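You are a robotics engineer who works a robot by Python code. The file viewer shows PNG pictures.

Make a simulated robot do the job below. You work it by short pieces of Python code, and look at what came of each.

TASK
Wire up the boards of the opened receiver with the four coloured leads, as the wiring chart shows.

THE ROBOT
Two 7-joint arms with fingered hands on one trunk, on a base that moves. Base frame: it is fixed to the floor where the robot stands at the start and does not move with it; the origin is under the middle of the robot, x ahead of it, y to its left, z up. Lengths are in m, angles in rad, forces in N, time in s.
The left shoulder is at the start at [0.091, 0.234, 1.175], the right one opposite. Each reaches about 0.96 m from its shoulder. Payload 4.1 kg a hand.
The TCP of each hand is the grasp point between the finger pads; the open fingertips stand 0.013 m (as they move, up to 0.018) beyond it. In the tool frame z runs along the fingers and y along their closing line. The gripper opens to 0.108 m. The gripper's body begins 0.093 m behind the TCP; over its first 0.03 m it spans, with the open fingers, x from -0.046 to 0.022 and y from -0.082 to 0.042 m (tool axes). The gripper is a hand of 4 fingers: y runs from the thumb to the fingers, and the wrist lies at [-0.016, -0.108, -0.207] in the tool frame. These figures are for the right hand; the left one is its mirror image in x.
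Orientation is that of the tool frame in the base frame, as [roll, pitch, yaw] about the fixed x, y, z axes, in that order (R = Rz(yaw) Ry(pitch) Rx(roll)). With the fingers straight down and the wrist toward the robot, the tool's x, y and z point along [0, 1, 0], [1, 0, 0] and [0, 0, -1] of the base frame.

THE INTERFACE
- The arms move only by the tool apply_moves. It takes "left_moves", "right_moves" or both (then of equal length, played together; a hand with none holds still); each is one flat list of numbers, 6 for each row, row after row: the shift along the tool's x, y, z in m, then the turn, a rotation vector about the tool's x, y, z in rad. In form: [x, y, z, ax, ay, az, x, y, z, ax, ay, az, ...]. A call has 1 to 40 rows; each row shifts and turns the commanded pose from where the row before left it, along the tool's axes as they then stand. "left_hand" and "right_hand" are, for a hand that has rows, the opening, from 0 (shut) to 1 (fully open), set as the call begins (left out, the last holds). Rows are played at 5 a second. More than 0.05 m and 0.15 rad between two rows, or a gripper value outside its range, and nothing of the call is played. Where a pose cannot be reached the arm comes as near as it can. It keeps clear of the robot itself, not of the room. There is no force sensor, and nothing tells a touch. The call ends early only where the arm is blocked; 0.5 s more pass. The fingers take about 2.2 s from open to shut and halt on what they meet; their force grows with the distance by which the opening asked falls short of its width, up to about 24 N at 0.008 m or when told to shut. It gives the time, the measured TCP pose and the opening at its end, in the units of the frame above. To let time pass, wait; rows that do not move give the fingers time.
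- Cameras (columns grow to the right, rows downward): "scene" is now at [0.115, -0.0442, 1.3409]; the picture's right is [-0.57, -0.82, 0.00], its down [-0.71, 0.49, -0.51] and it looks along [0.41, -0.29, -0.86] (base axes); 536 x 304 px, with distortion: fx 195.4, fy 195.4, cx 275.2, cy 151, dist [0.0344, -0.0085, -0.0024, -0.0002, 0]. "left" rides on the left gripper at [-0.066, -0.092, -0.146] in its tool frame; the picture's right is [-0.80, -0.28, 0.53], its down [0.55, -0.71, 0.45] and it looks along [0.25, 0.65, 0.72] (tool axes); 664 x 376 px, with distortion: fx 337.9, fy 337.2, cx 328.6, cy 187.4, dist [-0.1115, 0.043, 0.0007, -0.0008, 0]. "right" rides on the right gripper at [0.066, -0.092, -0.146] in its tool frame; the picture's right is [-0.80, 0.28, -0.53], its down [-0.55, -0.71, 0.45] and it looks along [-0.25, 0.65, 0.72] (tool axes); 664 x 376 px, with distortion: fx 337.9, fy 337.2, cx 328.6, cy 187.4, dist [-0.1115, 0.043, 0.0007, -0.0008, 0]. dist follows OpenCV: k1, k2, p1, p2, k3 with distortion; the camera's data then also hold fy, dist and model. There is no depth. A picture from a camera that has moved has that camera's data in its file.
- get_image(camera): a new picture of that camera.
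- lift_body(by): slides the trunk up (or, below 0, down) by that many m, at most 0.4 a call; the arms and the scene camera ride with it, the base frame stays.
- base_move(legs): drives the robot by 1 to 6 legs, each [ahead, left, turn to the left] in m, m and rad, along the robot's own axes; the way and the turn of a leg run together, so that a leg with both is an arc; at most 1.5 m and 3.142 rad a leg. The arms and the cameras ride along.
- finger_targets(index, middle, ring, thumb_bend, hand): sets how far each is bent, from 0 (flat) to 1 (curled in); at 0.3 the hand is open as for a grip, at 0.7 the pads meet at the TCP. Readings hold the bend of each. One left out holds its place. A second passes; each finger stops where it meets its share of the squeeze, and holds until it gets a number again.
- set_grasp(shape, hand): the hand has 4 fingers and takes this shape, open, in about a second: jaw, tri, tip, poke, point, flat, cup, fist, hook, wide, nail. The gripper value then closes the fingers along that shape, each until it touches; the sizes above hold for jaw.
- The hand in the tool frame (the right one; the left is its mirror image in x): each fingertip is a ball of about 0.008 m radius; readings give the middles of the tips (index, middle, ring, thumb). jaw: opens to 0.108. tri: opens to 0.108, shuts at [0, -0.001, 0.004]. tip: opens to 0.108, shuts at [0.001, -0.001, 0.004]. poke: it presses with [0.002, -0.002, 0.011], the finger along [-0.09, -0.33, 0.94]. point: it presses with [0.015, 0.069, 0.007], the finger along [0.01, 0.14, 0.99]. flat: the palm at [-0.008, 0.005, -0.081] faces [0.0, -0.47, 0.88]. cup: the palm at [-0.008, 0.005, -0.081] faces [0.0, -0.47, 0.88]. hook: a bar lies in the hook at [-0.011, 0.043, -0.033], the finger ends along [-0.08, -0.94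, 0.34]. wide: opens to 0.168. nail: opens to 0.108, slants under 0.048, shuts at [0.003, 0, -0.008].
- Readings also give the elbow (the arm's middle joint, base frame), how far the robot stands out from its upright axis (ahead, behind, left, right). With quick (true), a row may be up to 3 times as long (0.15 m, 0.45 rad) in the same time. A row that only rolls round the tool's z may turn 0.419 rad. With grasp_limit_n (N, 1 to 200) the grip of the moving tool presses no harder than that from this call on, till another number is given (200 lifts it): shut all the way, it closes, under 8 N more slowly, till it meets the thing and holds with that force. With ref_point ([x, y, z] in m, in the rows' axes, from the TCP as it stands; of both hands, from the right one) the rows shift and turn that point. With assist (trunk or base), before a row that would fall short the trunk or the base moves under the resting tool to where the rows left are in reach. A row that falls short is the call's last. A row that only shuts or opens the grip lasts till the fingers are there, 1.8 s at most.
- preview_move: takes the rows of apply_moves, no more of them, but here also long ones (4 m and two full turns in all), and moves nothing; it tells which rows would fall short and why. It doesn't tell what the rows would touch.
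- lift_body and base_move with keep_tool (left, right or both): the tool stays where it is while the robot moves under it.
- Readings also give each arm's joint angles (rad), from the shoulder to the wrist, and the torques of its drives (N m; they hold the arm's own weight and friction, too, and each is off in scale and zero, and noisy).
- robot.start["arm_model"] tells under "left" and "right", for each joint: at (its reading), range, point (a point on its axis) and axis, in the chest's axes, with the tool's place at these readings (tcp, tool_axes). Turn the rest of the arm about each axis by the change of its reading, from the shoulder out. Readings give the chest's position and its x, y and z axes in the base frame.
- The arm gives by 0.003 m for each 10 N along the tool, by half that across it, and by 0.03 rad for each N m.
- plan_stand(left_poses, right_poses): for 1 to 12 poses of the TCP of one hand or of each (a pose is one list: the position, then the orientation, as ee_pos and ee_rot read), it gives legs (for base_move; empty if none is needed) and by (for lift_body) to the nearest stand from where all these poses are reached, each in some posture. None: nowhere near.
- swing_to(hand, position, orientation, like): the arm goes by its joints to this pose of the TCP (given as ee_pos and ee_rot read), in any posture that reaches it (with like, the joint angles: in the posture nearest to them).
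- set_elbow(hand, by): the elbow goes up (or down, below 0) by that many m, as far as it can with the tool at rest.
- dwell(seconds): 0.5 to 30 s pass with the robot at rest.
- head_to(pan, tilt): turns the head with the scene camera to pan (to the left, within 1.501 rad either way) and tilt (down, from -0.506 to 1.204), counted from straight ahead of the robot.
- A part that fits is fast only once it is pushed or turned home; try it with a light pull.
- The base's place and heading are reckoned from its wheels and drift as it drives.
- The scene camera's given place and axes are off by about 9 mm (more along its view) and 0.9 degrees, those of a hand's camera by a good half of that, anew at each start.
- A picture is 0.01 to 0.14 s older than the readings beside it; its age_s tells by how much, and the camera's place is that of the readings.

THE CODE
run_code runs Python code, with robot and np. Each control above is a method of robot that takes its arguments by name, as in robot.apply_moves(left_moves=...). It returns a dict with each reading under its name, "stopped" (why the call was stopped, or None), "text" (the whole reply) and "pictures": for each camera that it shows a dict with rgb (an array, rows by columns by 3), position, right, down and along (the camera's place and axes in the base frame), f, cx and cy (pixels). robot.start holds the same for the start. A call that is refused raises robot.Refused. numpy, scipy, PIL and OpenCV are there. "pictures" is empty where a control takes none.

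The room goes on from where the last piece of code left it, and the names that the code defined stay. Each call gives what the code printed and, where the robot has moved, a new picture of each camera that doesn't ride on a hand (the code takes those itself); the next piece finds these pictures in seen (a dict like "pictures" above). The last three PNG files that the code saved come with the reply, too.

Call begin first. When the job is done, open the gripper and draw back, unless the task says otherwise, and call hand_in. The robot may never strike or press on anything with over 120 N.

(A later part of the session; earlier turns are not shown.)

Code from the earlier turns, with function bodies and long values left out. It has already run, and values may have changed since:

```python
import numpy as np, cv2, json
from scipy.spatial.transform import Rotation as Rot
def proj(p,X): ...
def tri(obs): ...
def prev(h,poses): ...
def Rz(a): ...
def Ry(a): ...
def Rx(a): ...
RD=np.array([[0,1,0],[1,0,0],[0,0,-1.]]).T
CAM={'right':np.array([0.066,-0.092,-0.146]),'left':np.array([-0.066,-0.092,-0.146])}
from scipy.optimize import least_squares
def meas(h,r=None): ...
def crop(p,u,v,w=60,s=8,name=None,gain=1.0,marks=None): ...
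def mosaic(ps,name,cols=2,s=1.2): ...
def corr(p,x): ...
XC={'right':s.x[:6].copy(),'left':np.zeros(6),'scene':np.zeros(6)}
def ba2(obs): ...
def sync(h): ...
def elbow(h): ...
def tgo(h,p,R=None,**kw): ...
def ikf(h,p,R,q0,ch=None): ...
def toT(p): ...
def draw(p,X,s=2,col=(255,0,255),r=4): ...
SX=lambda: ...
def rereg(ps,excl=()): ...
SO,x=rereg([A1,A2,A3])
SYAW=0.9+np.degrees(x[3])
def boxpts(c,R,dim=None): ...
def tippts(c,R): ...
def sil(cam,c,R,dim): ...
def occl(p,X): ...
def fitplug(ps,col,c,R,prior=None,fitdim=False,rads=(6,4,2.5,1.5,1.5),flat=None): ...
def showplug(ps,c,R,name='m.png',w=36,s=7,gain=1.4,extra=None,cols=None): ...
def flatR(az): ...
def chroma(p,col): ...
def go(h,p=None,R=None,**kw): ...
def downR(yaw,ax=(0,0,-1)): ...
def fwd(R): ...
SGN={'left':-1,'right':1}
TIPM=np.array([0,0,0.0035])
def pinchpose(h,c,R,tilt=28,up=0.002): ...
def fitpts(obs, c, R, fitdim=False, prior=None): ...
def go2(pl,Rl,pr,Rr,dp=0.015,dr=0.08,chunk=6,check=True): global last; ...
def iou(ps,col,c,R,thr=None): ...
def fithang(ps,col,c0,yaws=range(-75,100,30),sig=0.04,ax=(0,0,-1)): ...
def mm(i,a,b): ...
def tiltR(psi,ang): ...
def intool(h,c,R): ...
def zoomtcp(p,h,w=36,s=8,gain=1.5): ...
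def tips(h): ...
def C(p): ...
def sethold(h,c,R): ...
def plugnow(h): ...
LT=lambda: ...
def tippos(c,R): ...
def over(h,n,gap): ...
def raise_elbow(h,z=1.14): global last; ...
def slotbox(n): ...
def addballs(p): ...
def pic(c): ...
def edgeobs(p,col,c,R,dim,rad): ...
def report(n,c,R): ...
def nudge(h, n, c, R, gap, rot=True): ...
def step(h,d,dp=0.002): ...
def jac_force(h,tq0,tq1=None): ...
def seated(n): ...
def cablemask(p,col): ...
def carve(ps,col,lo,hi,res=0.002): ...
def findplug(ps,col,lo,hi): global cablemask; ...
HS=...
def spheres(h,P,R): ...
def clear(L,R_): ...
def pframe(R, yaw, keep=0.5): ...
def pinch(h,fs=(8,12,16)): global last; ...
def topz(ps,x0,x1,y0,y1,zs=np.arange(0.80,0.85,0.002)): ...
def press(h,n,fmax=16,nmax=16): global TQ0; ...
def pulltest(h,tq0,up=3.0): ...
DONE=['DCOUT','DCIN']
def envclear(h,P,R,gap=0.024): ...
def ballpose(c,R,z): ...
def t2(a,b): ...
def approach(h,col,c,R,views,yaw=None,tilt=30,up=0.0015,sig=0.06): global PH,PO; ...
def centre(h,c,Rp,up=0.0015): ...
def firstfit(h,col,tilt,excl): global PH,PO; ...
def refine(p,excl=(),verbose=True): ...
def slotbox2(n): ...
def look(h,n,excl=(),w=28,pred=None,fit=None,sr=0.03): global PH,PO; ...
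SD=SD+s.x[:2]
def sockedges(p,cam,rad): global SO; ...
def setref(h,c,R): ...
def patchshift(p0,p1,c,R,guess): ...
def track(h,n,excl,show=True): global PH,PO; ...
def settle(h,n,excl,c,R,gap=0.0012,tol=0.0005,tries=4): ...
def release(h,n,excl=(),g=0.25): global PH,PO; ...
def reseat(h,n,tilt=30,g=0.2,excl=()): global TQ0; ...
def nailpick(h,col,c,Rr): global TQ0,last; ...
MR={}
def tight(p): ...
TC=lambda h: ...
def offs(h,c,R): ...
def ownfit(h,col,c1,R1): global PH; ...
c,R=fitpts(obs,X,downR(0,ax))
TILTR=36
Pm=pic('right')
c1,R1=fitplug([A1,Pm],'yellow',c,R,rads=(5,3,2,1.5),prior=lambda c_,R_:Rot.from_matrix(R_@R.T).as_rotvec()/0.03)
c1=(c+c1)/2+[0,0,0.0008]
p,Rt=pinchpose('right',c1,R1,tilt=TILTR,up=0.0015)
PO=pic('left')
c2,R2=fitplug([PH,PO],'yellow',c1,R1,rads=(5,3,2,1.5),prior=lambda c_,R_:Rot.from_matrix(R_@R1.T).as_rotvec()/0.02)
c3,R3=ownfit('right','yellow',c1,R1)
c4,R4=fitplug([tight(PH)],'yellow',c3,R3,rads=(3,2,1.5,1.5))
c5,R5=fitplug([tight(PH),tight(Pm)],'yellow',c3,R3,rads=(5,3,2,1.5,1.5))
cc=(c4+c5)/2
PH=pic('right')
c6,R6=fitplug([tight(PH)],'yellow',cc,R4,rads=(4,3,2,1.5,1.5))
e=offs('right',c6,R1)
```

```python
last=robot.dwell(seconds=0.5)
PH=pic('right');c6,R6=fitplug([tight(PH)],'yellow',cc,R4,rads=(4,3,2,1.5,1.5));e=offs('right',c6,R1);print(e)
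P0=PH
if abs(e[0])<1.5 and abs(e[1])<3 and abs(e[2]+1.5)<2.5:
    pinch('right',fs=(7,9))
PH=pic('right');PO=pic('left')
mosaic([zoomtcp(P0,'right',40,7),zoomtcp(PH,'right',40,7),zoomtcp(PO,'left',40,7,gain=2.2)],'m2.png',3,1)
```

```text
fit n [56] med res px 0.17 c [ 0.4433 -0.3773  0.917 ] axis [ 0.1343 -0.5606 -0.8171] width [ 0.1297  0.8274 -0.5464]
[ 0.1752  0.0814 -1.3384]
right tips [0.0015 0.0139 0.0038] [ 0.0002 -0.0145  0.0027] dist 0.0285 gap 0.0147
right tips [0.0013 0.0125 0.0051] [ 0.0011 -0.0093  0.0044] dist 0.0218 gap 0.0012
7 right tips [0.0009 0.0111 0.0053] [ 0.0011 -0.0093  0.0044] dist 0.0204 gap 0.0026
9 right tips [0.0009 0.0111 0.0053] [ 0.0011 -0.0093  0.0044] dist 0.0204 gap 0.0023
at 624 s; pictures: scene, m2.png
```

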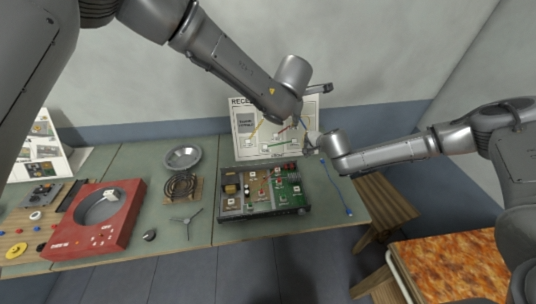

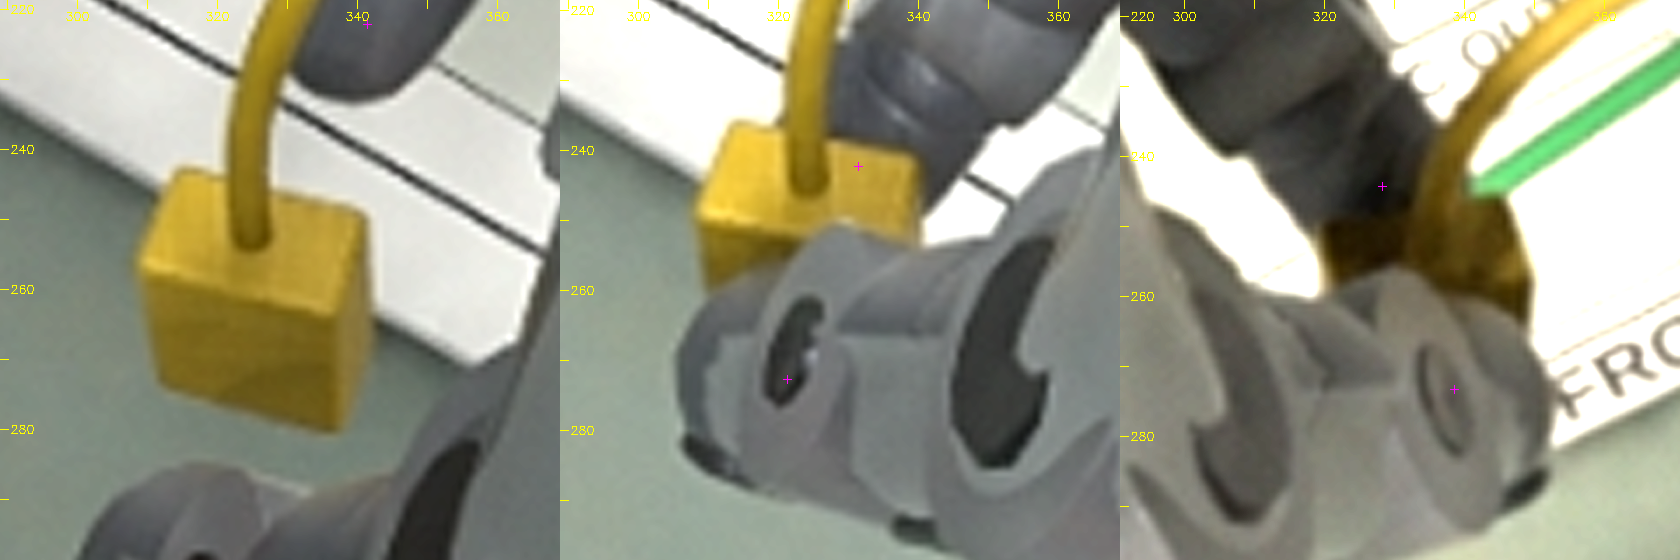

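```python
sync('left');sync('right')
RL=Rx(-28)@RD;RRr=Rx(36)@RD
pl1,pr1=np.array([0.41,-0.27,1.07]),np.array([0.43,-0.385,0.97])
Rl1=Rx(-22)@RD;Rr1=Rx(22)@RD
pl2,pr2=np.array([0.40,-0.235,1.02]),np.array([0.40,-0.35,1.02])
print(clear((pl1,Rl1),(pr1,Rr1)),clear((pl2,RL),(pr2,RRr)))
go2(pl1,Rl1,pr1,Rr1,dp=0.01,dr=0.06);tips('left');tips('right')
go2(pl2,RL,pr2,RRr,dp=0.01,dr=0.06);tips('left');tips('right')
last=robot.dwell(seconds=0.5)
B1=pic('left');B2=pic('right');mosaic([B1,B2],'m.png',2,1.4)
mosaic([zoomtcp(B1,'left',30,8,gain=2),zoomtcp(B2,'left',30,8),zoomtcp(B2,'right',30,8),zoomtcp(B1,'right',30,8,gain=2)],'m2.png',4,1)
```

```text
(0.093, (10, 17)) (0.094, (0, 0))
left t=625.4 p [ 0.4089 -0.2719  1.0708] err(mm) [-1.1 -1.9  0.8] rot err [-0.003 -0.002 -0.002] gap 0.0043 stopped None
right t=625.4 p [ 0.4287 -0.3857  0.9711] err(mm) [-1.3 -0.7  1.1] rot err [ 0.002 -0.009 -0.007] gap 0.0036 stopped None
left tips [-0.0006  0.0093  0.0047] [-0.0015 -0.0109  0.0032] dist 0.0203 gap 0.0043
right tips [0.0028 0.0111 0.005 ] [ 0.0011 -0.0093  0.0044] dist 0.0205 gap 0.0036
left t=627.8 p [ 0.3989 -0.236   1.0193] err(mm) [-1.1 -1.  -0.7] rot err [-0.001  0.002 -0.002] gap 0.0044 stopped None
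right t=627.8 p [ 0.3993 -0.3493  1.0213] err(mm) [-0.7  0.7  1.3] rot err [-0.001  0.003 -0.001] gap 0.0028 stopped None
left tips [-0.0017  0.0081  0.0042] [-0.0011 -0.0119  0.0029] dist 0.0201 gap 0.0044
right tips [0.0028 0.0111 0.005 ] [ 0.0011 -0.0093  0.0044] dist 0.0205 gap 0.0028
at 628 s; pictures: scene, m.png, m2.png
```

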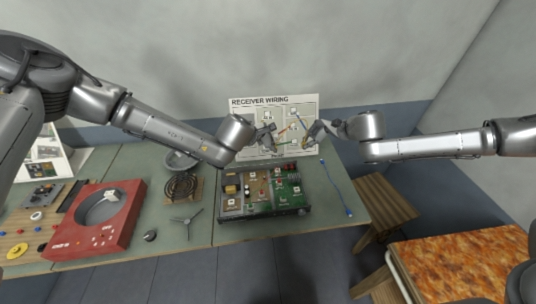

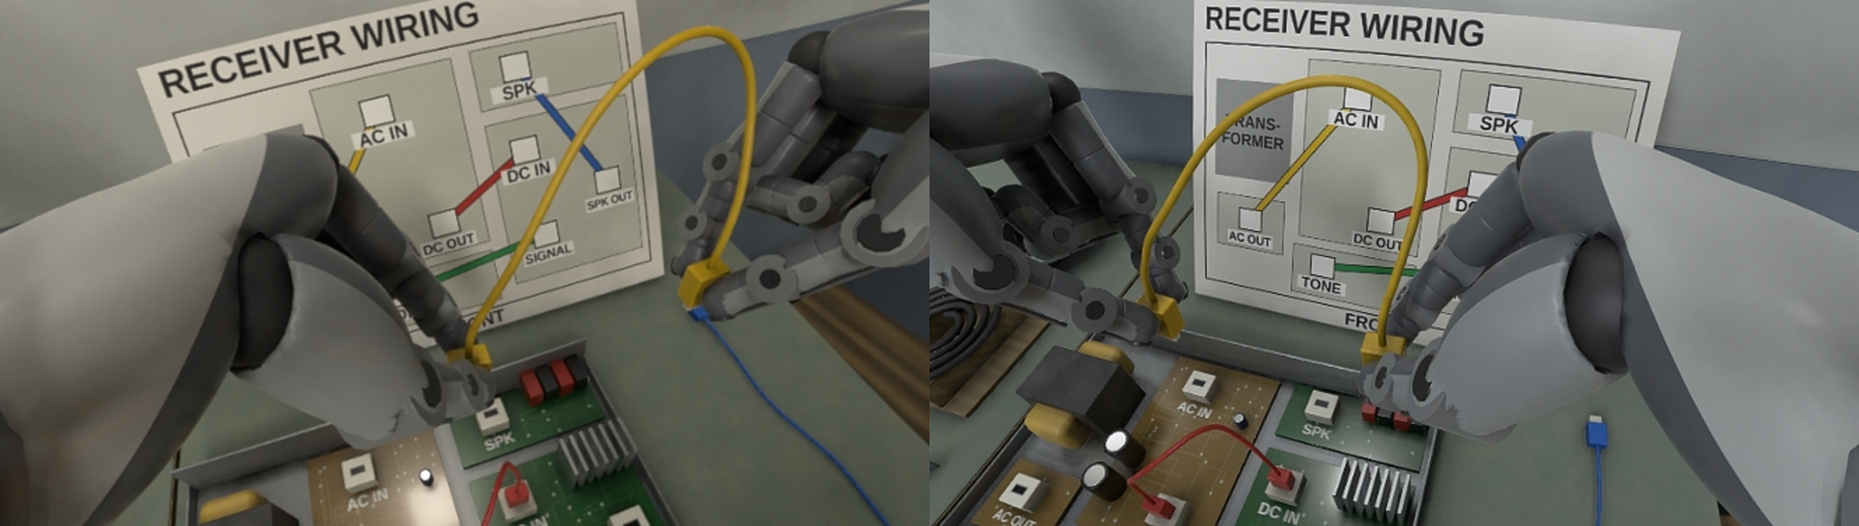

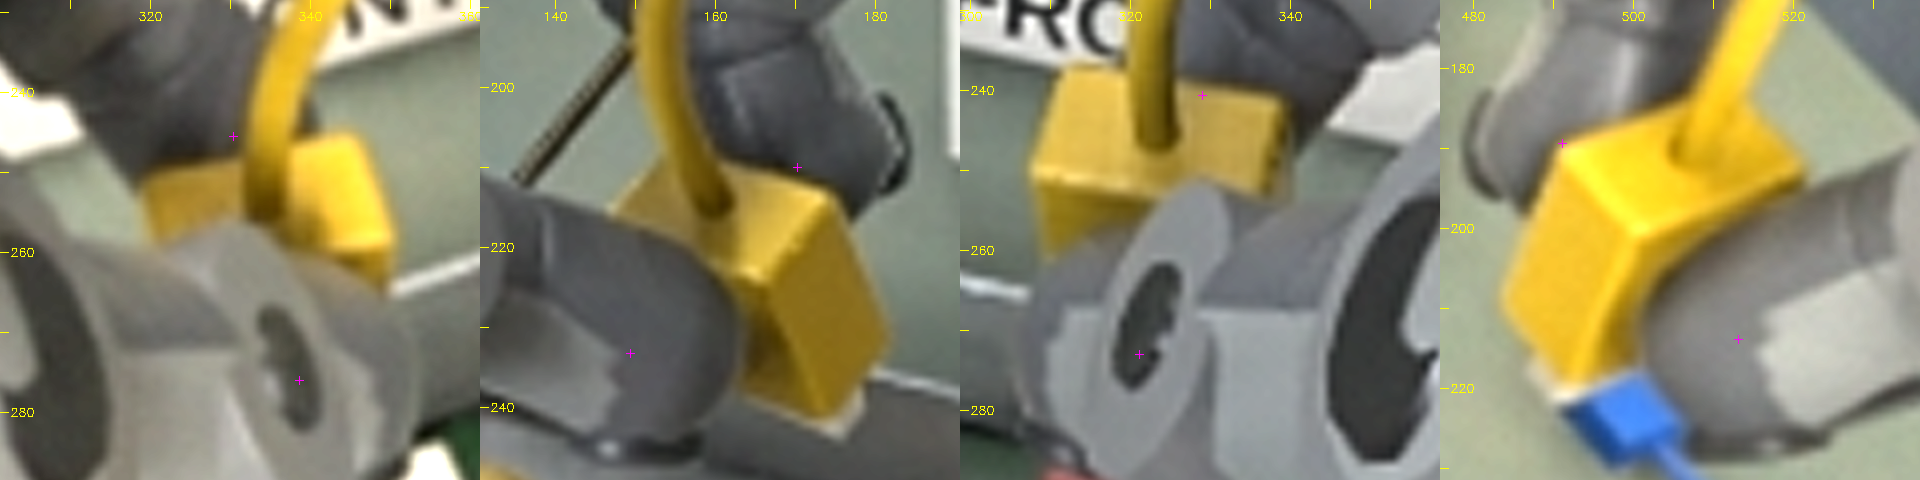

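```python
refine(B1,['DCIN','DCOUT']);refine(B2,['DCIN','DCOUT'])
P,Rh=meas('left');R0=Rh@Ry(28*-SGN['left']);c0=P+Rh@TIPM
cL,RLp=fitpts([(B1,(1,1,-1),319.1,250.5),(B1,(-1,1,-1),345.6,245.3),(B1,(-1,-1,-1),350.6,258.9),(B2,(-1,-1,-1),165.9,223.9),(B2,(-1,1,-1),174.4,213.1),(B2,(1,-1,-1),146.9,215.4),(B2,(-1,1,1),182.1,231),(B2,(-1,-1,1),174.1,241.9)],c0,R0)
P,Rh=meas('right');R0=Rh@Ry(36*-SGN['right']);c0=P+Rh@TIPM
cR,RRp=fitpts([(B2,(1,1,-1),311.6,236.9),(B2,(1,-1,-1),307.5,250.6),(B2,(-1,1,-1),339.4,241),(B1,(1,1,-1),491.3,189.9),(B1,(1,-1,-1),500.5,200.5),(B1,(-1,-1,-1),521.9,193.1),(B1,(1,1,1),483.4,209),(B1,(1,-1,1),492.5,220.6)],c0,R0)
print(offs('left',cL,RLp),offs('right',cR,RRp))
sethold('left',cL,RLp);sethold('right',cR,RRp)
showplug([B1,B2],cL,RLp,w=28,s=8);showplug([B1,B2],cR,RRp,w=28,s=8,name='m2.png')
print(tri([(C(B1),510/1.4,463/1.4),(C(B2),1218/1.4-664,427/1.4)]))
print(HS, CAM)
print(over('left','ACOUT',0.014),over('right','ACIN',0.014))
```

```text
left ['ACIN', 'SPK'] [0.1 0.1] edges {'ACIN': 28, 'DCIN': 9, 'SPK': 15, 'SPKOUT': 8} med 0.09 dx [-0.1  0.7  3.2 -1.   0.5  2.1]
right ['ACOUT', 'ACIN', 'SPK'] [0.1 0.1 0. ] edges {'ACOUT': 28, 'ACIN': 28, 'DCOUT': 12, 'DCIN': 8, 'SPK': 28} med 0.11 dx [-0.4  1.1  1.2 -2.5  2.1  1.3]
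res [-0.6 -0.3  0.4 -0.3 -0.2 -0.3 -0.1  0.2  0.6  0.3 -1.4  0.7  0.2  0.2
 -0.1 -0.3] 
c [ 0.3988 -0.2383  1.0097] axis [-0.0381  0.1055 -0.9937] width [0.0581 0.993  0.1032] dim [0.0154 0.009  0.0188]
res [ 0.2 -0.5 -0.3 -0.2  0.4 -0.  -0.3  0.4  0.2  1.   0.9 -0.4 -0.   0.4
 -0.3 -0.3] 
c [ 0.4009 -0.3451  1.016 ] axis [ 0.011  -0.0262 -0.9996] width [-0.05    0.9984 -0.0267] dim [0.0154 0.009  0.0188]
[ 0.3542 -1.0247 -6.5991] [-1.5481 -2.4566 -2.2263]
(array([ 0.3827, -0.2498,  0.9295]), [0.0002, 0.0002])
[[ 0.     0.02   0.003  0.009]
 [ 0.    -0.02   0.003  0.009]
 [ 0.004  0.032 -0.025  0.011]
 [ 0.01   0.033 -0.05   0.012]
 [ 0.012  0.03  -0.08   0.013]
 [-0.01   0.03  -0.033  0.011]
 [-0.028  0.028 -0.038  0.011]
 [-0.01   0.005 -0.035  0.011]
 [-0.028  0.003 -0.04   0.011]
 [-0.035  0.025 -0.08   0.014]
 [ 0.    -0.035 -0.018  0.011]
 [-0.005 -0.045 -0.045  0.014]
 [-0.008 -0.045 -0.075  0.022]
 [-0.012  0.005 -0.1    0.034]
 [-0.012 -0.03  -0.12   0.038]
 [-0.016 -0.06  -0.15   0.042]
 [-0.016 -0.108 -0.207  0.055]
 [ 0.066 -0.092 -0.146  0.025]
 [ 0.035 -0.09  -0.165  0.02 ]] {'right': array([ 0.066, -0.092, -0.146]), 'left': array([-0.066, -0.092, -0.146])}
(array([ 0.3241, -0.0522,  0.8486]), array([[-0.0384,  0.997 ,  0.0673],
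       [ 0.8271,  0.0696, -0.5577],
       [-0.5607,  0.0343, -0.8273]])) (array([ 0.4488, -0.1519,  0.844 ]), array([[ 0.0376,  0.9992,  0.0112],
       [ 0.7933, -0.0367,  0.6077],
       [ 0.6077, -0.014 , -0.7941]]))
at 628 s; pictures: m.png, m2.png
```

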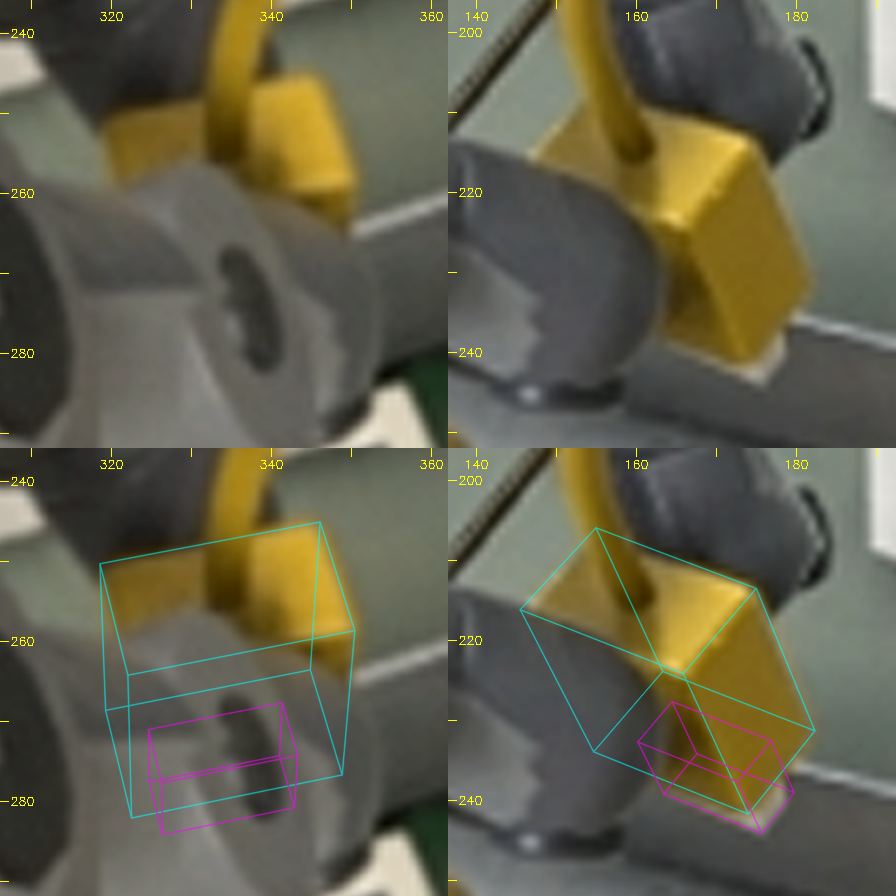

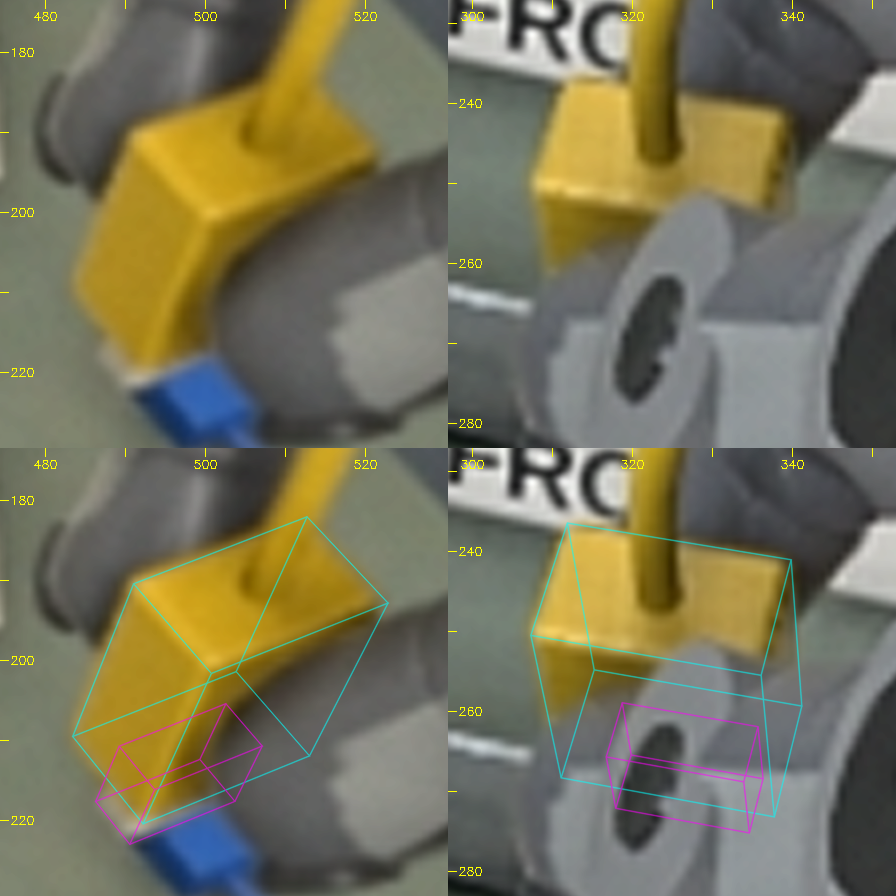

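```python
def arch(a,b,top,n=25,lean=(0,0)):
    A=SO[a]+[0,0,0.02];B=SO[b]+[0,0,0.02];t=np.linspace(0,np.pi,n)[:,None];m=(A+B)/2
    return m+(A-m)*np.cos(t)+np.array([lean[0],lean[1],top-m[2]])*np.sin(t)**0.8
ARCH=np.vstack([arch('DCOUT','DCIN',0.935,lean=(0.005,-0.02)),arch('TONE','SIGNAL',0.92)])
def archclear(h,P,R,A=None):
    A=ARCH if A is None else A
    c,r=spheres(h,P,R);c=np.vstack([c,P+[0,0,-0.015]]);r=np.r_[r,0.012];return float((np.linalg.norm(c[:,None]-A[None],axis=2)-r[:,None]).min())
def camat(h,P,R,like):
    q=dict(like);q.pop('dx',None);q['position']=P+R@CAM[h];q['right'],q['down'],q['along']=(R@MR[h]).T;return C(q)
def viewsearch(o,n,holdpose,like,N=30000,maxd=0.185,seed=0,tl=(25,58),yw=(-25,25),A=None):
    rng=np.random.default_rng(seed);res=[];s=1 if o=='right' else -1
    T=SO[n]+[0,0,0.006]
    for k in range(N):
        P=T+[rng.uniform(-0.04,0.14),-s*rng.uniform(0.03,0.17),rng.uniform(0.04,0.17)]
        if np.linalg.norm(P-T-[0,0,0.02])>maxd:continue
        ti,ya,pi_=rng.uniform(*tl),rng.uniform(*yw),rng.uniform(-10,25)
        R=Rz(s*ya)@Ry(pi_)@Rx(s*ti)@RD
        cp=P+R@CAM[o];d=cp-T;D=np.linalg.norm(d);el=np.degrees(np.arcsin(d[2]/D));az=np.degrees(np.arctan2(-d[0],-s*d[1]))
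        if az<-8 or az>25:continue
        uv=proj(camat(o,P,R,like),T)[0];x=uv[0] if s>0 else 664-uv[0]
        if not(50<x<280 and 40<uv[1]<335):continue
        L=(holdpose,(P,R)) if o=='right' else ((P,R),holdpose)
        cl=clear(*L)[0];ac=archclear(o,P,R,A);ec=min([v[0] for v in envclear(o,P,R).values()]+[1])
        if cl<0.015 or ac<0.004 or ec<0.015:continue
        res.append((np.cos(np.radians(el))/D-0.01*abs(az-5),P,R,dict(ti=round(ti),ya=round(ya),pi=round(pi_),D=round(D,3),el=round(el),az=round(az),uv=np.round(uv),cl=cl,ac=round(ac,3),ec=ec)))
    res.sort(key=lambda r:-r[0])
    for r in res[:6]:print(round(r[0],2),r[1],r[3])
    return res
hp=over('left','ACOUT',0.0)
print(envclear('left',*over('left','ACOUT',-0.008)),archclear('left',*hp))
VS=viewsearch('right','ACOUT',hp,B2,N=20000)
print(envclear('right',*over('right','ACIN',-0.008)),archclear('right',*over('right','ACIN',-0.008)))
```

```text
{'front': (0.02, 11), 'trafo': (0.021, 2)} 0.06740913343828898
2.55 [ 0.3104 -0.2008  0.8551] {'ti': 57, 'ya': 12, 'pi': -9, 'D': np.float64(0.317), 'el': 30, 'az': 23, 'uv': array([224., 250.]), 'cl': 0.126, 'ac': 0.007, 'ec': 0.024}
2.49 [ 0.4017 -0.2168  0.8701] {'ti': 36, 'ya': 17, 'pi': -8, 'D': np.float64(0.302), 'el': 41, 'az': 5, 'uv': array([ 91., 277.]), 'cl': 0.158, 'ac': 0.009, 'ec': 1}
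2.46 [ 0.3178 -0.2035  0.8632] {'ti': 56, 'ya': 21, 'pi': -2, 'D': np.float64(0.325), 'el': 34, 'az': 14, 'uv': array([239., 233.]), 'cl': 0.127, 'ac': 0.005, 'ec': 1}
2.45 [ 0.3798 -0.2078  0.8712] {'ti': 57, 'ya': 24, 'pi': -3, 'D': np.float64(0.33), 'el': 34, 'az': 0, 'uv': array([200., 281.]), 'cl': 0.141, 'ac': 0.004, 'ec': 1}
2.41 [ 0.403  -0.2206  0.8562] {'ti': 40, 'ya': 2, 'pi': 5, 'D': np.float64(0.292), 'el': 44, 'az': 0, 'uv': array([ 72., 332.]), 'cl': 0.155, 'ac': 0.005, 'ec': 1}
2.39 [ 0.3293 -0.2106  0.8604] {'ti': 43, 'ya': 3, 'pi': -5, 'D': np.float64(0.3), 'el': 39, 'az': 25, 'uv': array([155., 257.]), 'cl': 0.138, 'ac': 0.01, 'ec': 1}
{'back': (-0.002, 6)} -0.03706439520627638
at 628 s; pictures: none, as the robot has not moved
```

```python
def fill(A): return np.vstack([np.c_[A[:,:2],0.82+(A[:,2]-0.82)*f] for f in (1,0.8,0.6,0.4,0.2)])
ARF=fill(ARCH)
VS=viewsearch('right','ACOUT',hp,B2,N=30000,A=ARF,maxd=0.19)
im=B2['rgb'].copy()
for q in proj(C(B2),ARCH):cv2.circle(im,(int(q[0]),int(q[1])),1,(0,255,255),-1)
im1=B1['rgb'].copy()
for q in proj(C(B1),ARCH):cv2.circle(im1,(int(q[0]),int(q[1])),1,(0,255,255),-1)
mosaic([im1,im],'m.png',2,1.4)
```

```text
2.23 [ 0.4262 -0.1521  0.8812] {'ti': 27, 'ya': 25, 'pi': -10, 'D': np.float64(0.258), 'el': 54, 'az': 1, 'uv': array([ 90., 320.]), 'cl': 0.112, 'ac': 0.007, 'ec': 1}
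2.15 [ 0.4262 -0.1638  0.8546] {'ti': 25, 'ya': 14, 'pi': 1, 'D': np.float64(0.242), 'el': 57, 'az': -7, 'uv': array([ 62., 321.]), 'cl': 0.114, 'ac': 0.008, 'ec': 1}
2.09 [ 0.3924 -0.117   0.8641] {'ti': 27, 'ya': 25, 'pi': -6, 'D': np.float64(0.231), 'el': 60, 'az': 14, 'uv': array([170., 307.]), 'cl': 0.064, 'ac': 0.01, 'ec': 0.021}
2.06 [ 0.3556 -0.1617  0.9296] {'ti': 58, 'ya': 23, 'pi': -5, 'D': np.float64(0.332), 'el': 46, 'az': 7, 'uv': array([276., 326.]), 'cl': 0.11, 'ac': 0.007, 'ec': 1}
2.03 [ 0.3649 -0.1675  0.9031] {'ti': 38, 'ya': 20, 'pi': -8, 'D': np.float64(0.3), 'el': 50, 'az': 16, 'uv': array([193., 297.]), 'cl': 0.111, 'ac': 0.007, 'ec': 1}
2.02 [ 0.3457 -0.1544  0.9324] {'ti': 55, 'ya': 24, 'pi': -10, 'D': np.float64(0.328), 'el': 47, 'az': 12, 'uv': array([280., 328.]), 'cl': 0.104, 'ac': 0.011, 'ec': 1}
at 628 s; pictures: m.png
```

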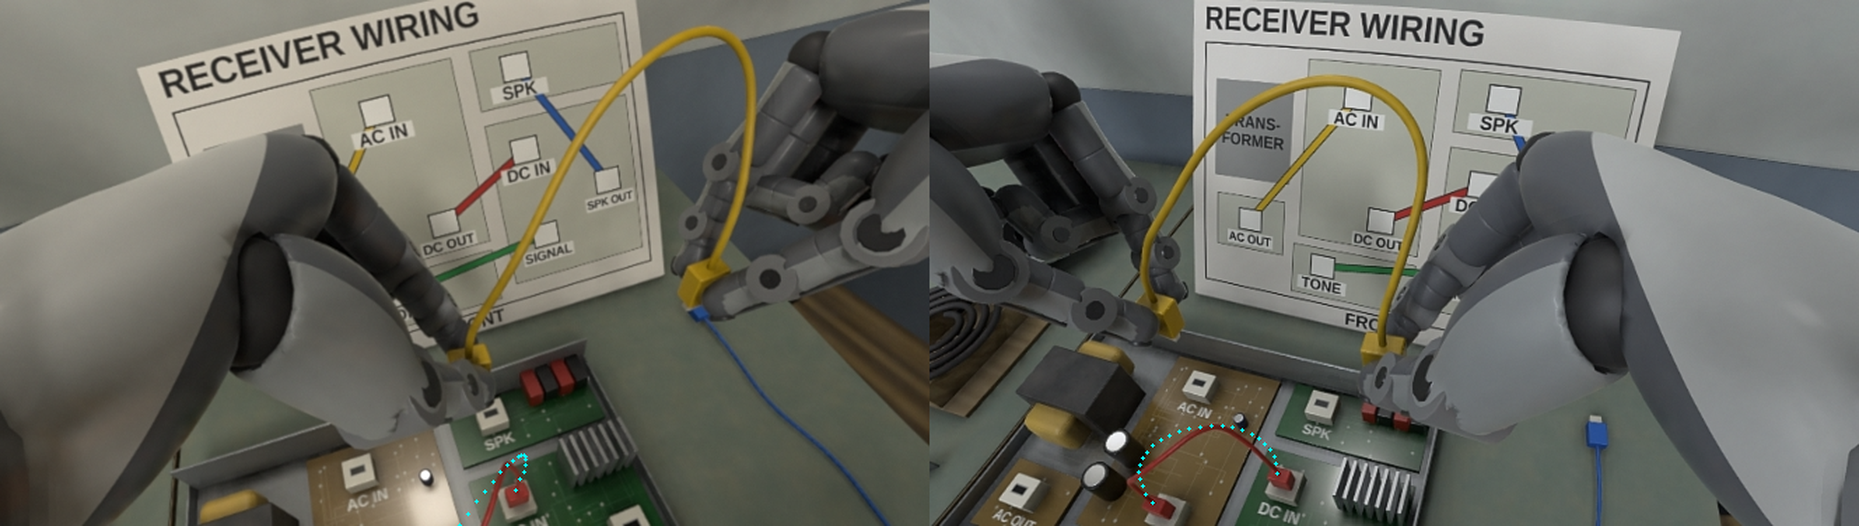

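```python
PRc=np.array([0.366,-0.158,0.917]);RRc=Rz(20)@Ry(-8)@Rx(40)@RD
pl,Rl=over('left','ACOUT',0.014)
print(archclear('right',PRc,RRc,ARF),proj(camat('right',PRc,RRc,B2),SO['ACOUT']),clear((pl,Rl),(PRc,RRc)))
print(prev('left',[(pl*[1,1,0]+[0,0,1.0],Rl),(pl,Rl)])['text'][:200]);print(prev('right',[(PRc+[0.02,0,0.09],RRc),(PRc,RRc)])['text'][:200])
print(elbow('left'),elbow('right'))
go2(pl*[1,1,0]+[0,0,0.985],Rl,PRc+[0.01,0,0.09],RRc,dp=0.015,dr=0.06);tips('left');tips('right');print(elbow('left'),elbow('right'))
go2(pl+[0,0,0.02],Rl,PRc+[0.0,0,0.01],RRc,dp=0.012,dr=0.06);tips('left');tips('right');print(elbow('left'),elbow('right'))
last=robot.dwell(seconds=0.5)
B1=pic('left');B2=pic('right');mosaic([B1,B2],'m.png',2,1.4)
```

```text
0.01474448171607046 [[211.128  320.2714]] (0.102, (2, 0))
every row is in reach
left fingertips at the last pose, as now bent (base frame): [[0.334, 0.05, 0.845], [0.305, 0.089, 0.896], [0.295, 0.105, 0.891], [0.314, 0.043, 0.846]]
every row is in reach
right fingertips at the last pose, as now bent (base frame): [[0.402, -0.027, 0.916], [0.418, -0.081, 0.959], [0.43, -0.096, 0.954], [0.387, -0.041, 0.914]]
[0.224  0.1632 1.3765] [ 0.0711 -0.7128  1.3054]
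left t=633.7 p [ 0.3236 -0.0514  0.9867] err(mm) [-0.4  0.8  1.7] rot err [-0.002  0.006 -0.005] gap 0.0039 stopped None
right t=633.7 p [ 0.374  -0.1575  1.0063] err(mm) [-2.   0.5 -0.7] rot err [ 0.003 -0.001 -0.001] gap 0.0028 stopped None
left tips [-0.0017  0.0081  0.0042] [-0.0011 -0.0119  0.0029] dist 0.0201 gap 0.0039
right tips [0.0028 0.0111 0.005 ] [ 0.0011 -0.0093  0.0044] dist 0.0205 gap 0.0028
[0.1129 0.3566 1.3045] [ 0.1462 -0.6277  1.2203]
left t=637.5 p [ 0.3265 -0.0527  0.8669] err(mm) [ 2.4 -0.5 -1.7] rot err [-0.002  0.006 -0.005] gap 0.0044 stopped None
right t=637.5 p [ 0.3658 -0.1583  0.9257] err(mm) [-0.2 -0.3 -1.3] rot err [ 0.003 -0.001 -0.001] gap 0.0028 stopped None
left tips [-0.0017  0.0081  0.0042] [-0.0011 -0.0119  0.0029] dist 0.0201 gap 0.0044
right tips [0.0028 0.0111 0.005 ] [ 0.0011 -0.0093  0.0044] dist 0.0205 gap 0.0028
[0.0969 0.3426 1.1919] [ 0.1222 -0.6175  1.154 ]
at 638 s; pictures: scene, m.png
```

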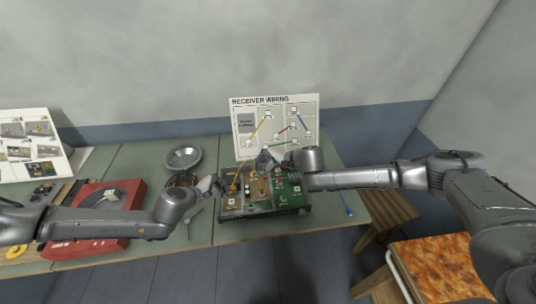

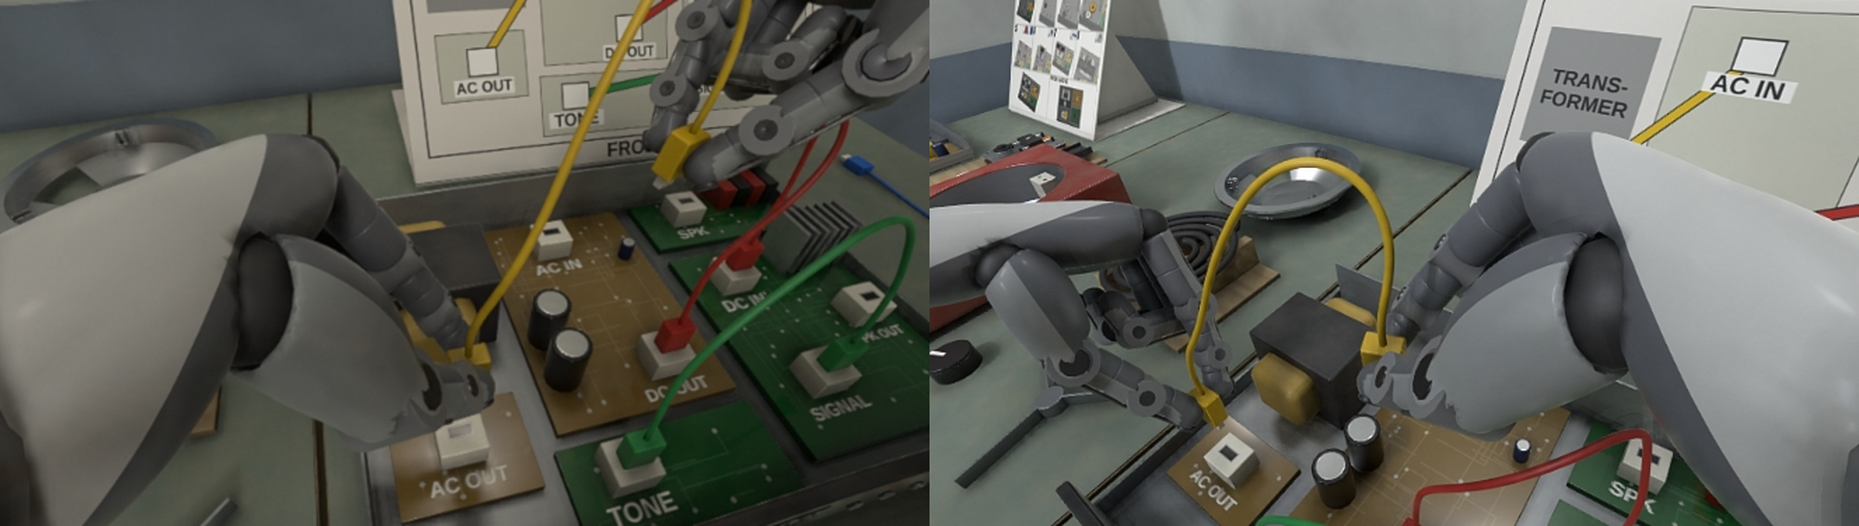

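```python
sync('left');sync('right')
go('right',PRc-[0,0,0.003],RRc,dp=0.006,quiet=True)
go('left',*over('left','ACOUT',0.008),dp=0.006,grip=0.0,grasp_limit_n=13);last=robot.dwell(seconds=0.6);tips('left')
c,R=look('left','ACOUT',excl=DONE,fit='yellow',w=28)
```

```text
left t=640.4 p [ 0.3227 -0.0524  0.842 ] err(mm) [-1.4 -0.2 -0.6] rot err [-0.005 -0.004  0.003] gap 0.0045 stopped None
left tips [-0.0014  0.0096  0.0038] [-0.0001 -0.0117  0.003 ] dist 0.0214 gap 0.0045
right [] [] edges {'ACOUT': 17, 'SPK': 23} med 0.21 dx [ 0.4  2.1  2.  -0.6  7.8  4.9]
left ['SPK', 'SPKOUT'] [0.1 0.1] edges {'ACOUT': 2, 'ACIN': 19, 'TONE': 10, 'DCOUT': 3, 'DCIN': 6, 'SPK': 21, 'SPKOUT': 16} med 0.15 dx [ 2.  -1.   3.9  0.9  0.4  3.2]
fit n [52, 14] med res px 0.38 c [ 0.3238 -0.0665  0.8456] axis [-0.0129  0.0376 -0.9992] width [0.0936 0.9949 0.0362]
tip-slot mm [ -0.8 -10.2  20.4] rot deg [ 2.1  0.9 -6.2]
at 641 s; pictures: scene, m.png
```

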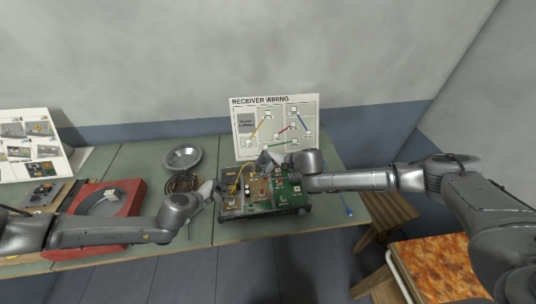

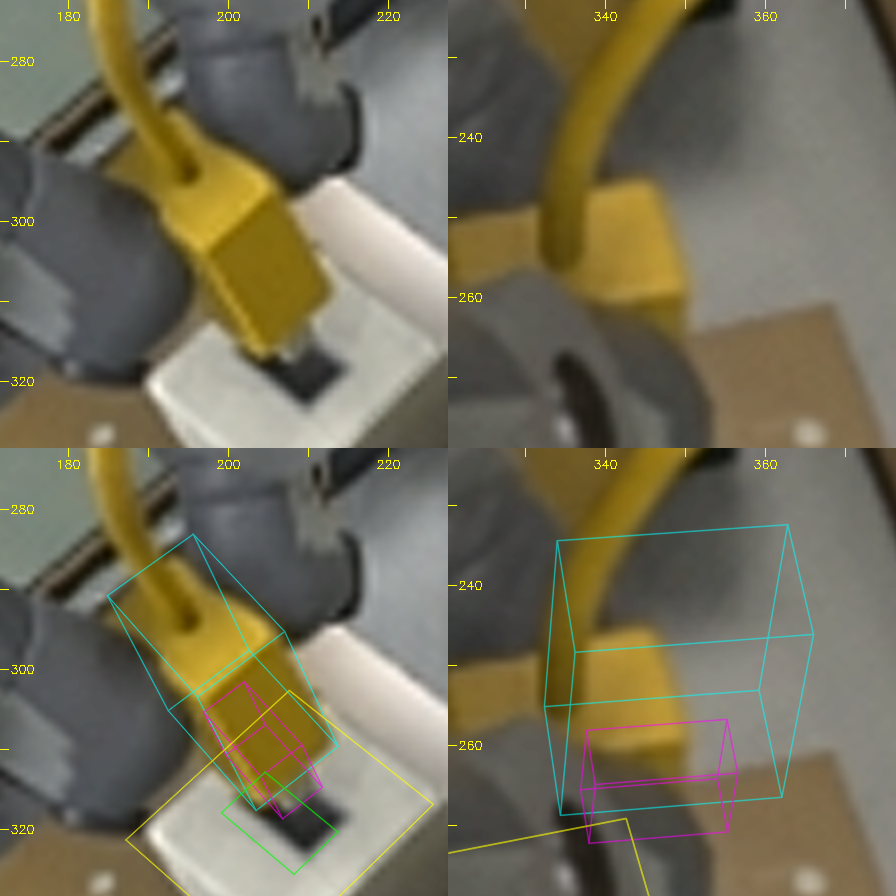

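```python
mosaic([crop(PO,207,312,36,13,gain=1.2),crop(PH,335,285,48,9.75,gain=1.7)],'m.png',2,1)
```

```text
at 641 s; pictures: m.png
```

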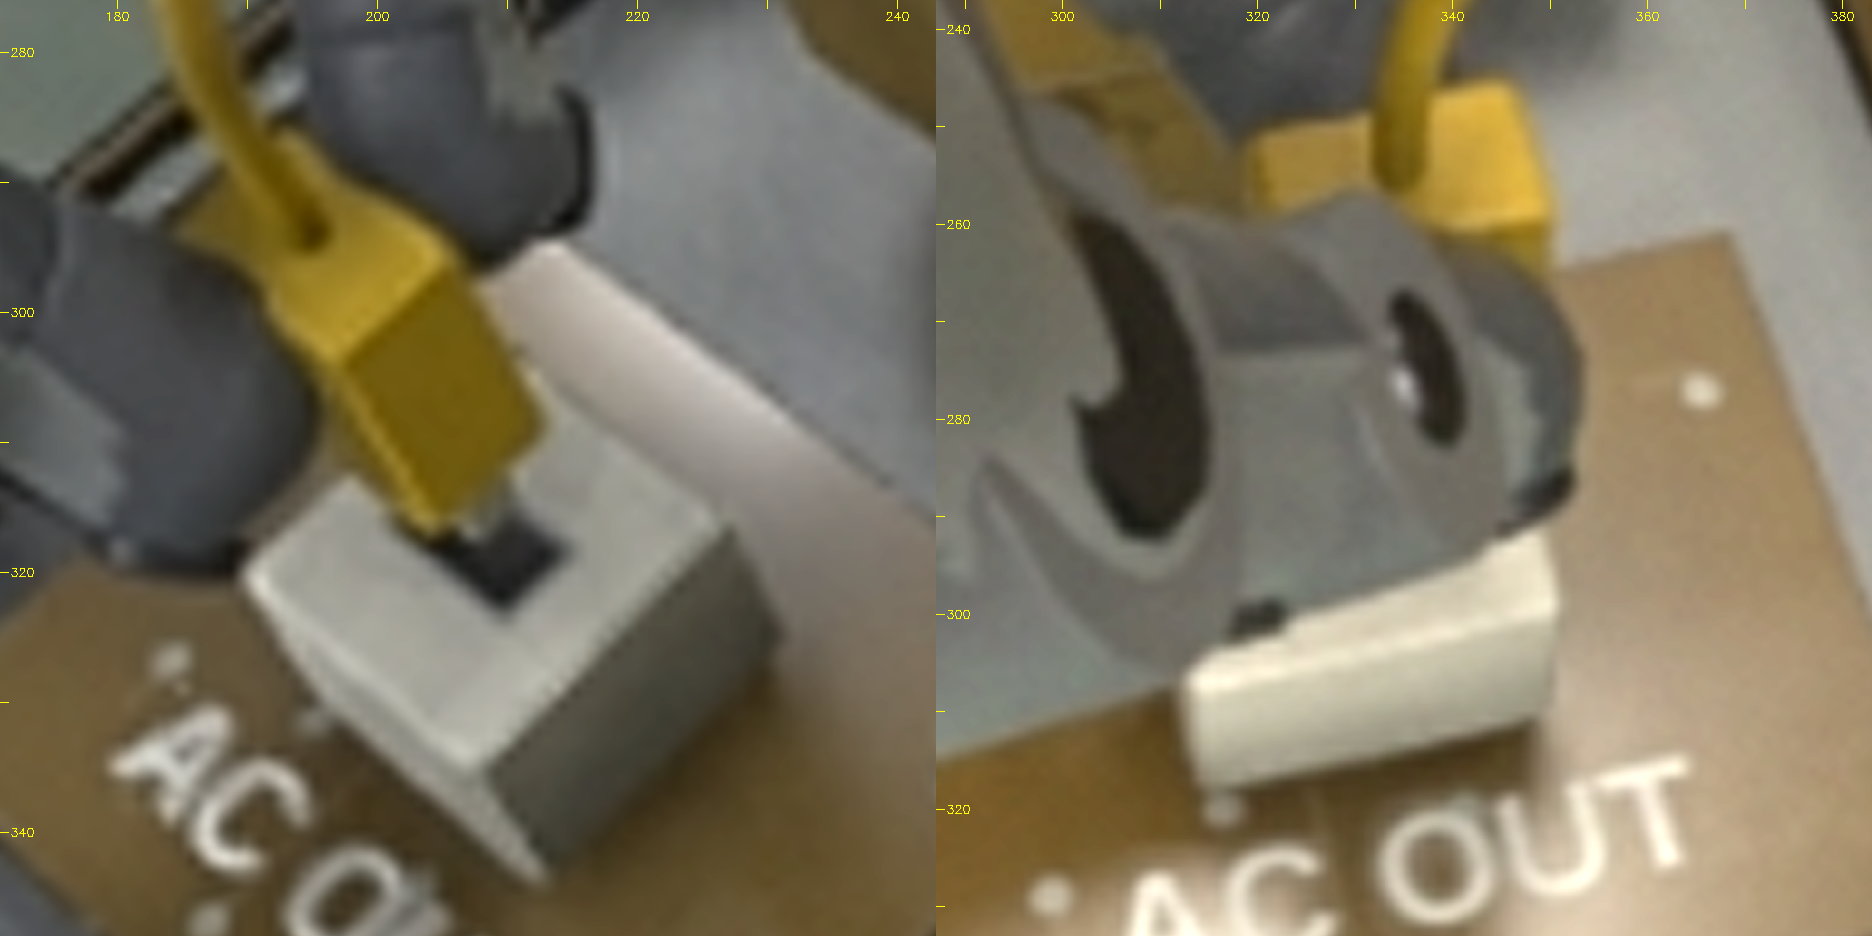

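```python
def spt(n,sx,sy,slot=False): return SO[n]+downR(SYAW)@(np.array([sx*0.006,sy*0.0029,0]) if slot else np.array([sx*SD[0]/2,sy*SD[1]/2,0]))
def handcal(p,pts):
    x0=np.array(p.get('dx',np.zeros(6)))+np.zeros(6)
    f=lambda x:np.r_[np.ravel([(proj(corr(p,XC[p['cam']]+x),X)[0]-[u,v])/0.3 for X,u,v in pts]),(x-x0)/np.array([.001]*3+[.003]*3)]
    print('before',np.round(f(x0)[:-6]*0.3,1));s=least_squares(f,x0,x_scale=0.001);p['dx']=s.x;print('after',np.round(s.fun[:-6]*0.3,1),np.round(s.x*1000,1))
n='ACOUT'
handcal(PO,[(spt(n,1,-1),189.5,320.2),(spt(n,-1,-1),208.2,335.4),(spt(n,-1,1),227.2,316.5),(spt(n,-1,-1,1),209.7,323.2),(spt(n,-1,1,1),215.1,318.3),(spt(n,1,-1,1),200.6,316)])
handcal(PH,[(spt(n,1,-1),312.2,307.1),(spt(n,-1,-1),351,299.1)])
c,R=fitpts([(PO,(-1,-1,-1),197.2,304.7),(PO,(-1,1,-1),206,296.2),(PO,(-1,1,1),212.9,308.9),(PO,(-1,-1,1),203.9,317.2),(PO,(1,-1,-1),183.7,293.5),(PO,(1,1,-1),193.1,285.8),(PH,(1,1,-1),318.7,251.2),(PH,(-1,1,-1),345.9,245.2),(PH,(-1,-1,-1),350.5,259.4)],*plugnow('left'))
report(n,c,R);report(n,*plugnow('left'))
showplug([PO,PH],c,R,w=36,s=7,extra=[slotbox(n),slotbox2(n)])
```

```text
before [-2.4  1.1 -3.2  1.6 -1.6  0.4 -1.6  2.4 -1.5  2.  -1.5  1.9]
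after [-0.3 -0.4 -1.2 -0.1  0.2 -1.2  0.4  0.8  0.5  0.5  0.4  0.4] [-0.3  2.3  0.9 -2.7  6.3  5.6]
before [0.5 0.6 0.4 0.5]
after [ 0.1  0.1 -0.  -0. ] [ 2.2 -0.8  3.9  0.5  0.7  2.9]
res [-0.3  0.1  0.2 -0.2 -0.1 -0.1  0.1  0.3  0.   0.7 -0.1  0.  -0.2 -0.9
 -0.1  0.4  0.  -0.2] 
c [ 0.3231 -0.0584  0.8355] axis [ 0.012   0.0611 -0.9981] width [-0.0399  0.9974  0.0606] dim [0.0154 0.009  0.0188]
tip-slot mm [-1.1 -1.6 10.3] rot deg [ 3.5 -0.7  1.5]
tip-slot mm [-1.6  0.2  9. ] rot deg [-0.2 -0.3  0.2]
at 641 s; pictures: m.png
```

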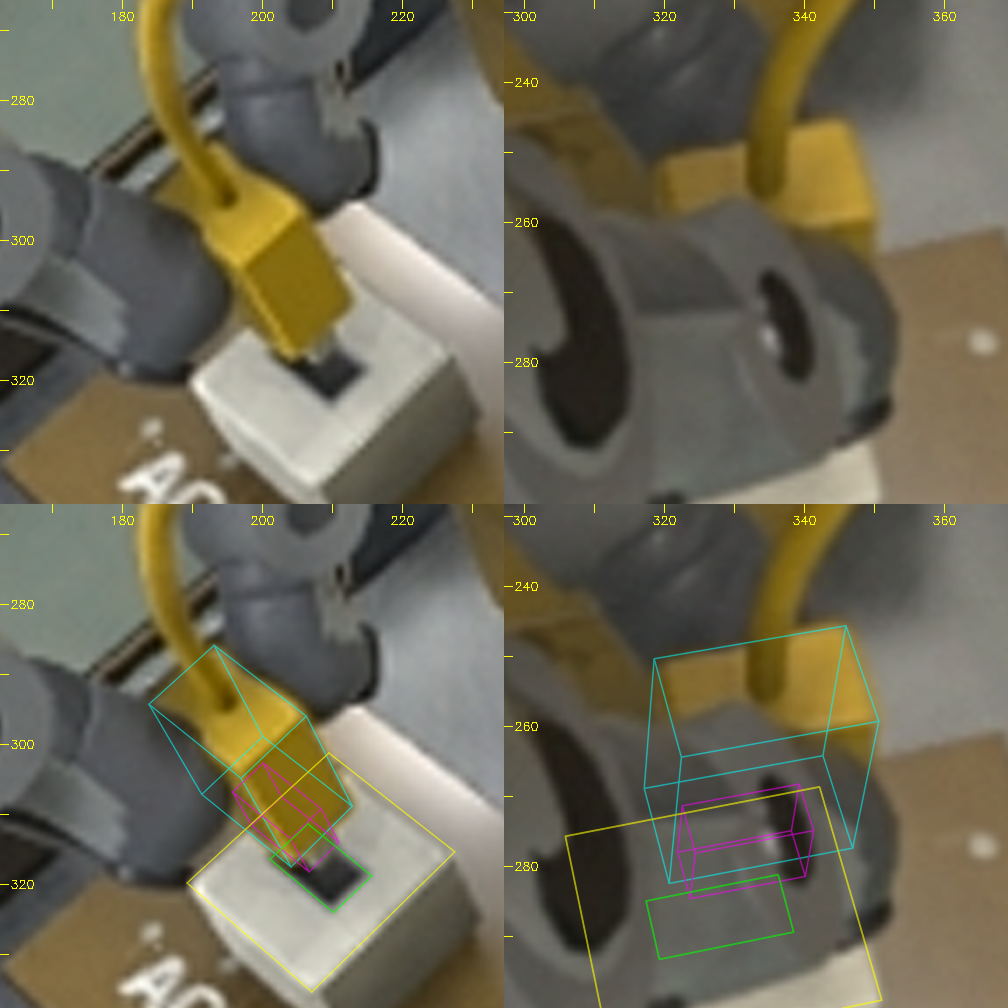

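```python
print(SD,SO['ACOUT'])
refine(B2,DONE);refine(B1,DONE)
showplug([B2,B1],SO[n]+[0,0,0.018],downR(SYAW),w=30,s=10,extra=[slotbox(n),slotbox2(n)],gain=1.1)
```

```text
[0.0236 0.0217] [ 0.3244 -0.0557  0.8083]
right ['ACOUT'] [0.4] edges {'ACOUT': 26, 'ACIN': 1, 'SPK': 23} med 0.17 dx [ 0.4  1.   2.2 -0.2  4.3  2.4]
left ['ACIN', 'SPK', 'SPKOUT'] [0.1 0.1 0.1] edges {'ACOUT': 13, 'ACIN': 20, 'TONE': 7, 'DCOUT': 4, 'DCIN': 1, 'SPK': 22, 'SPKOUT': 21} med 0.15 dx [ 0.7 -1.7  2.8  0.5  0.2  1.9]
at 641 s; pictures: m.png
```

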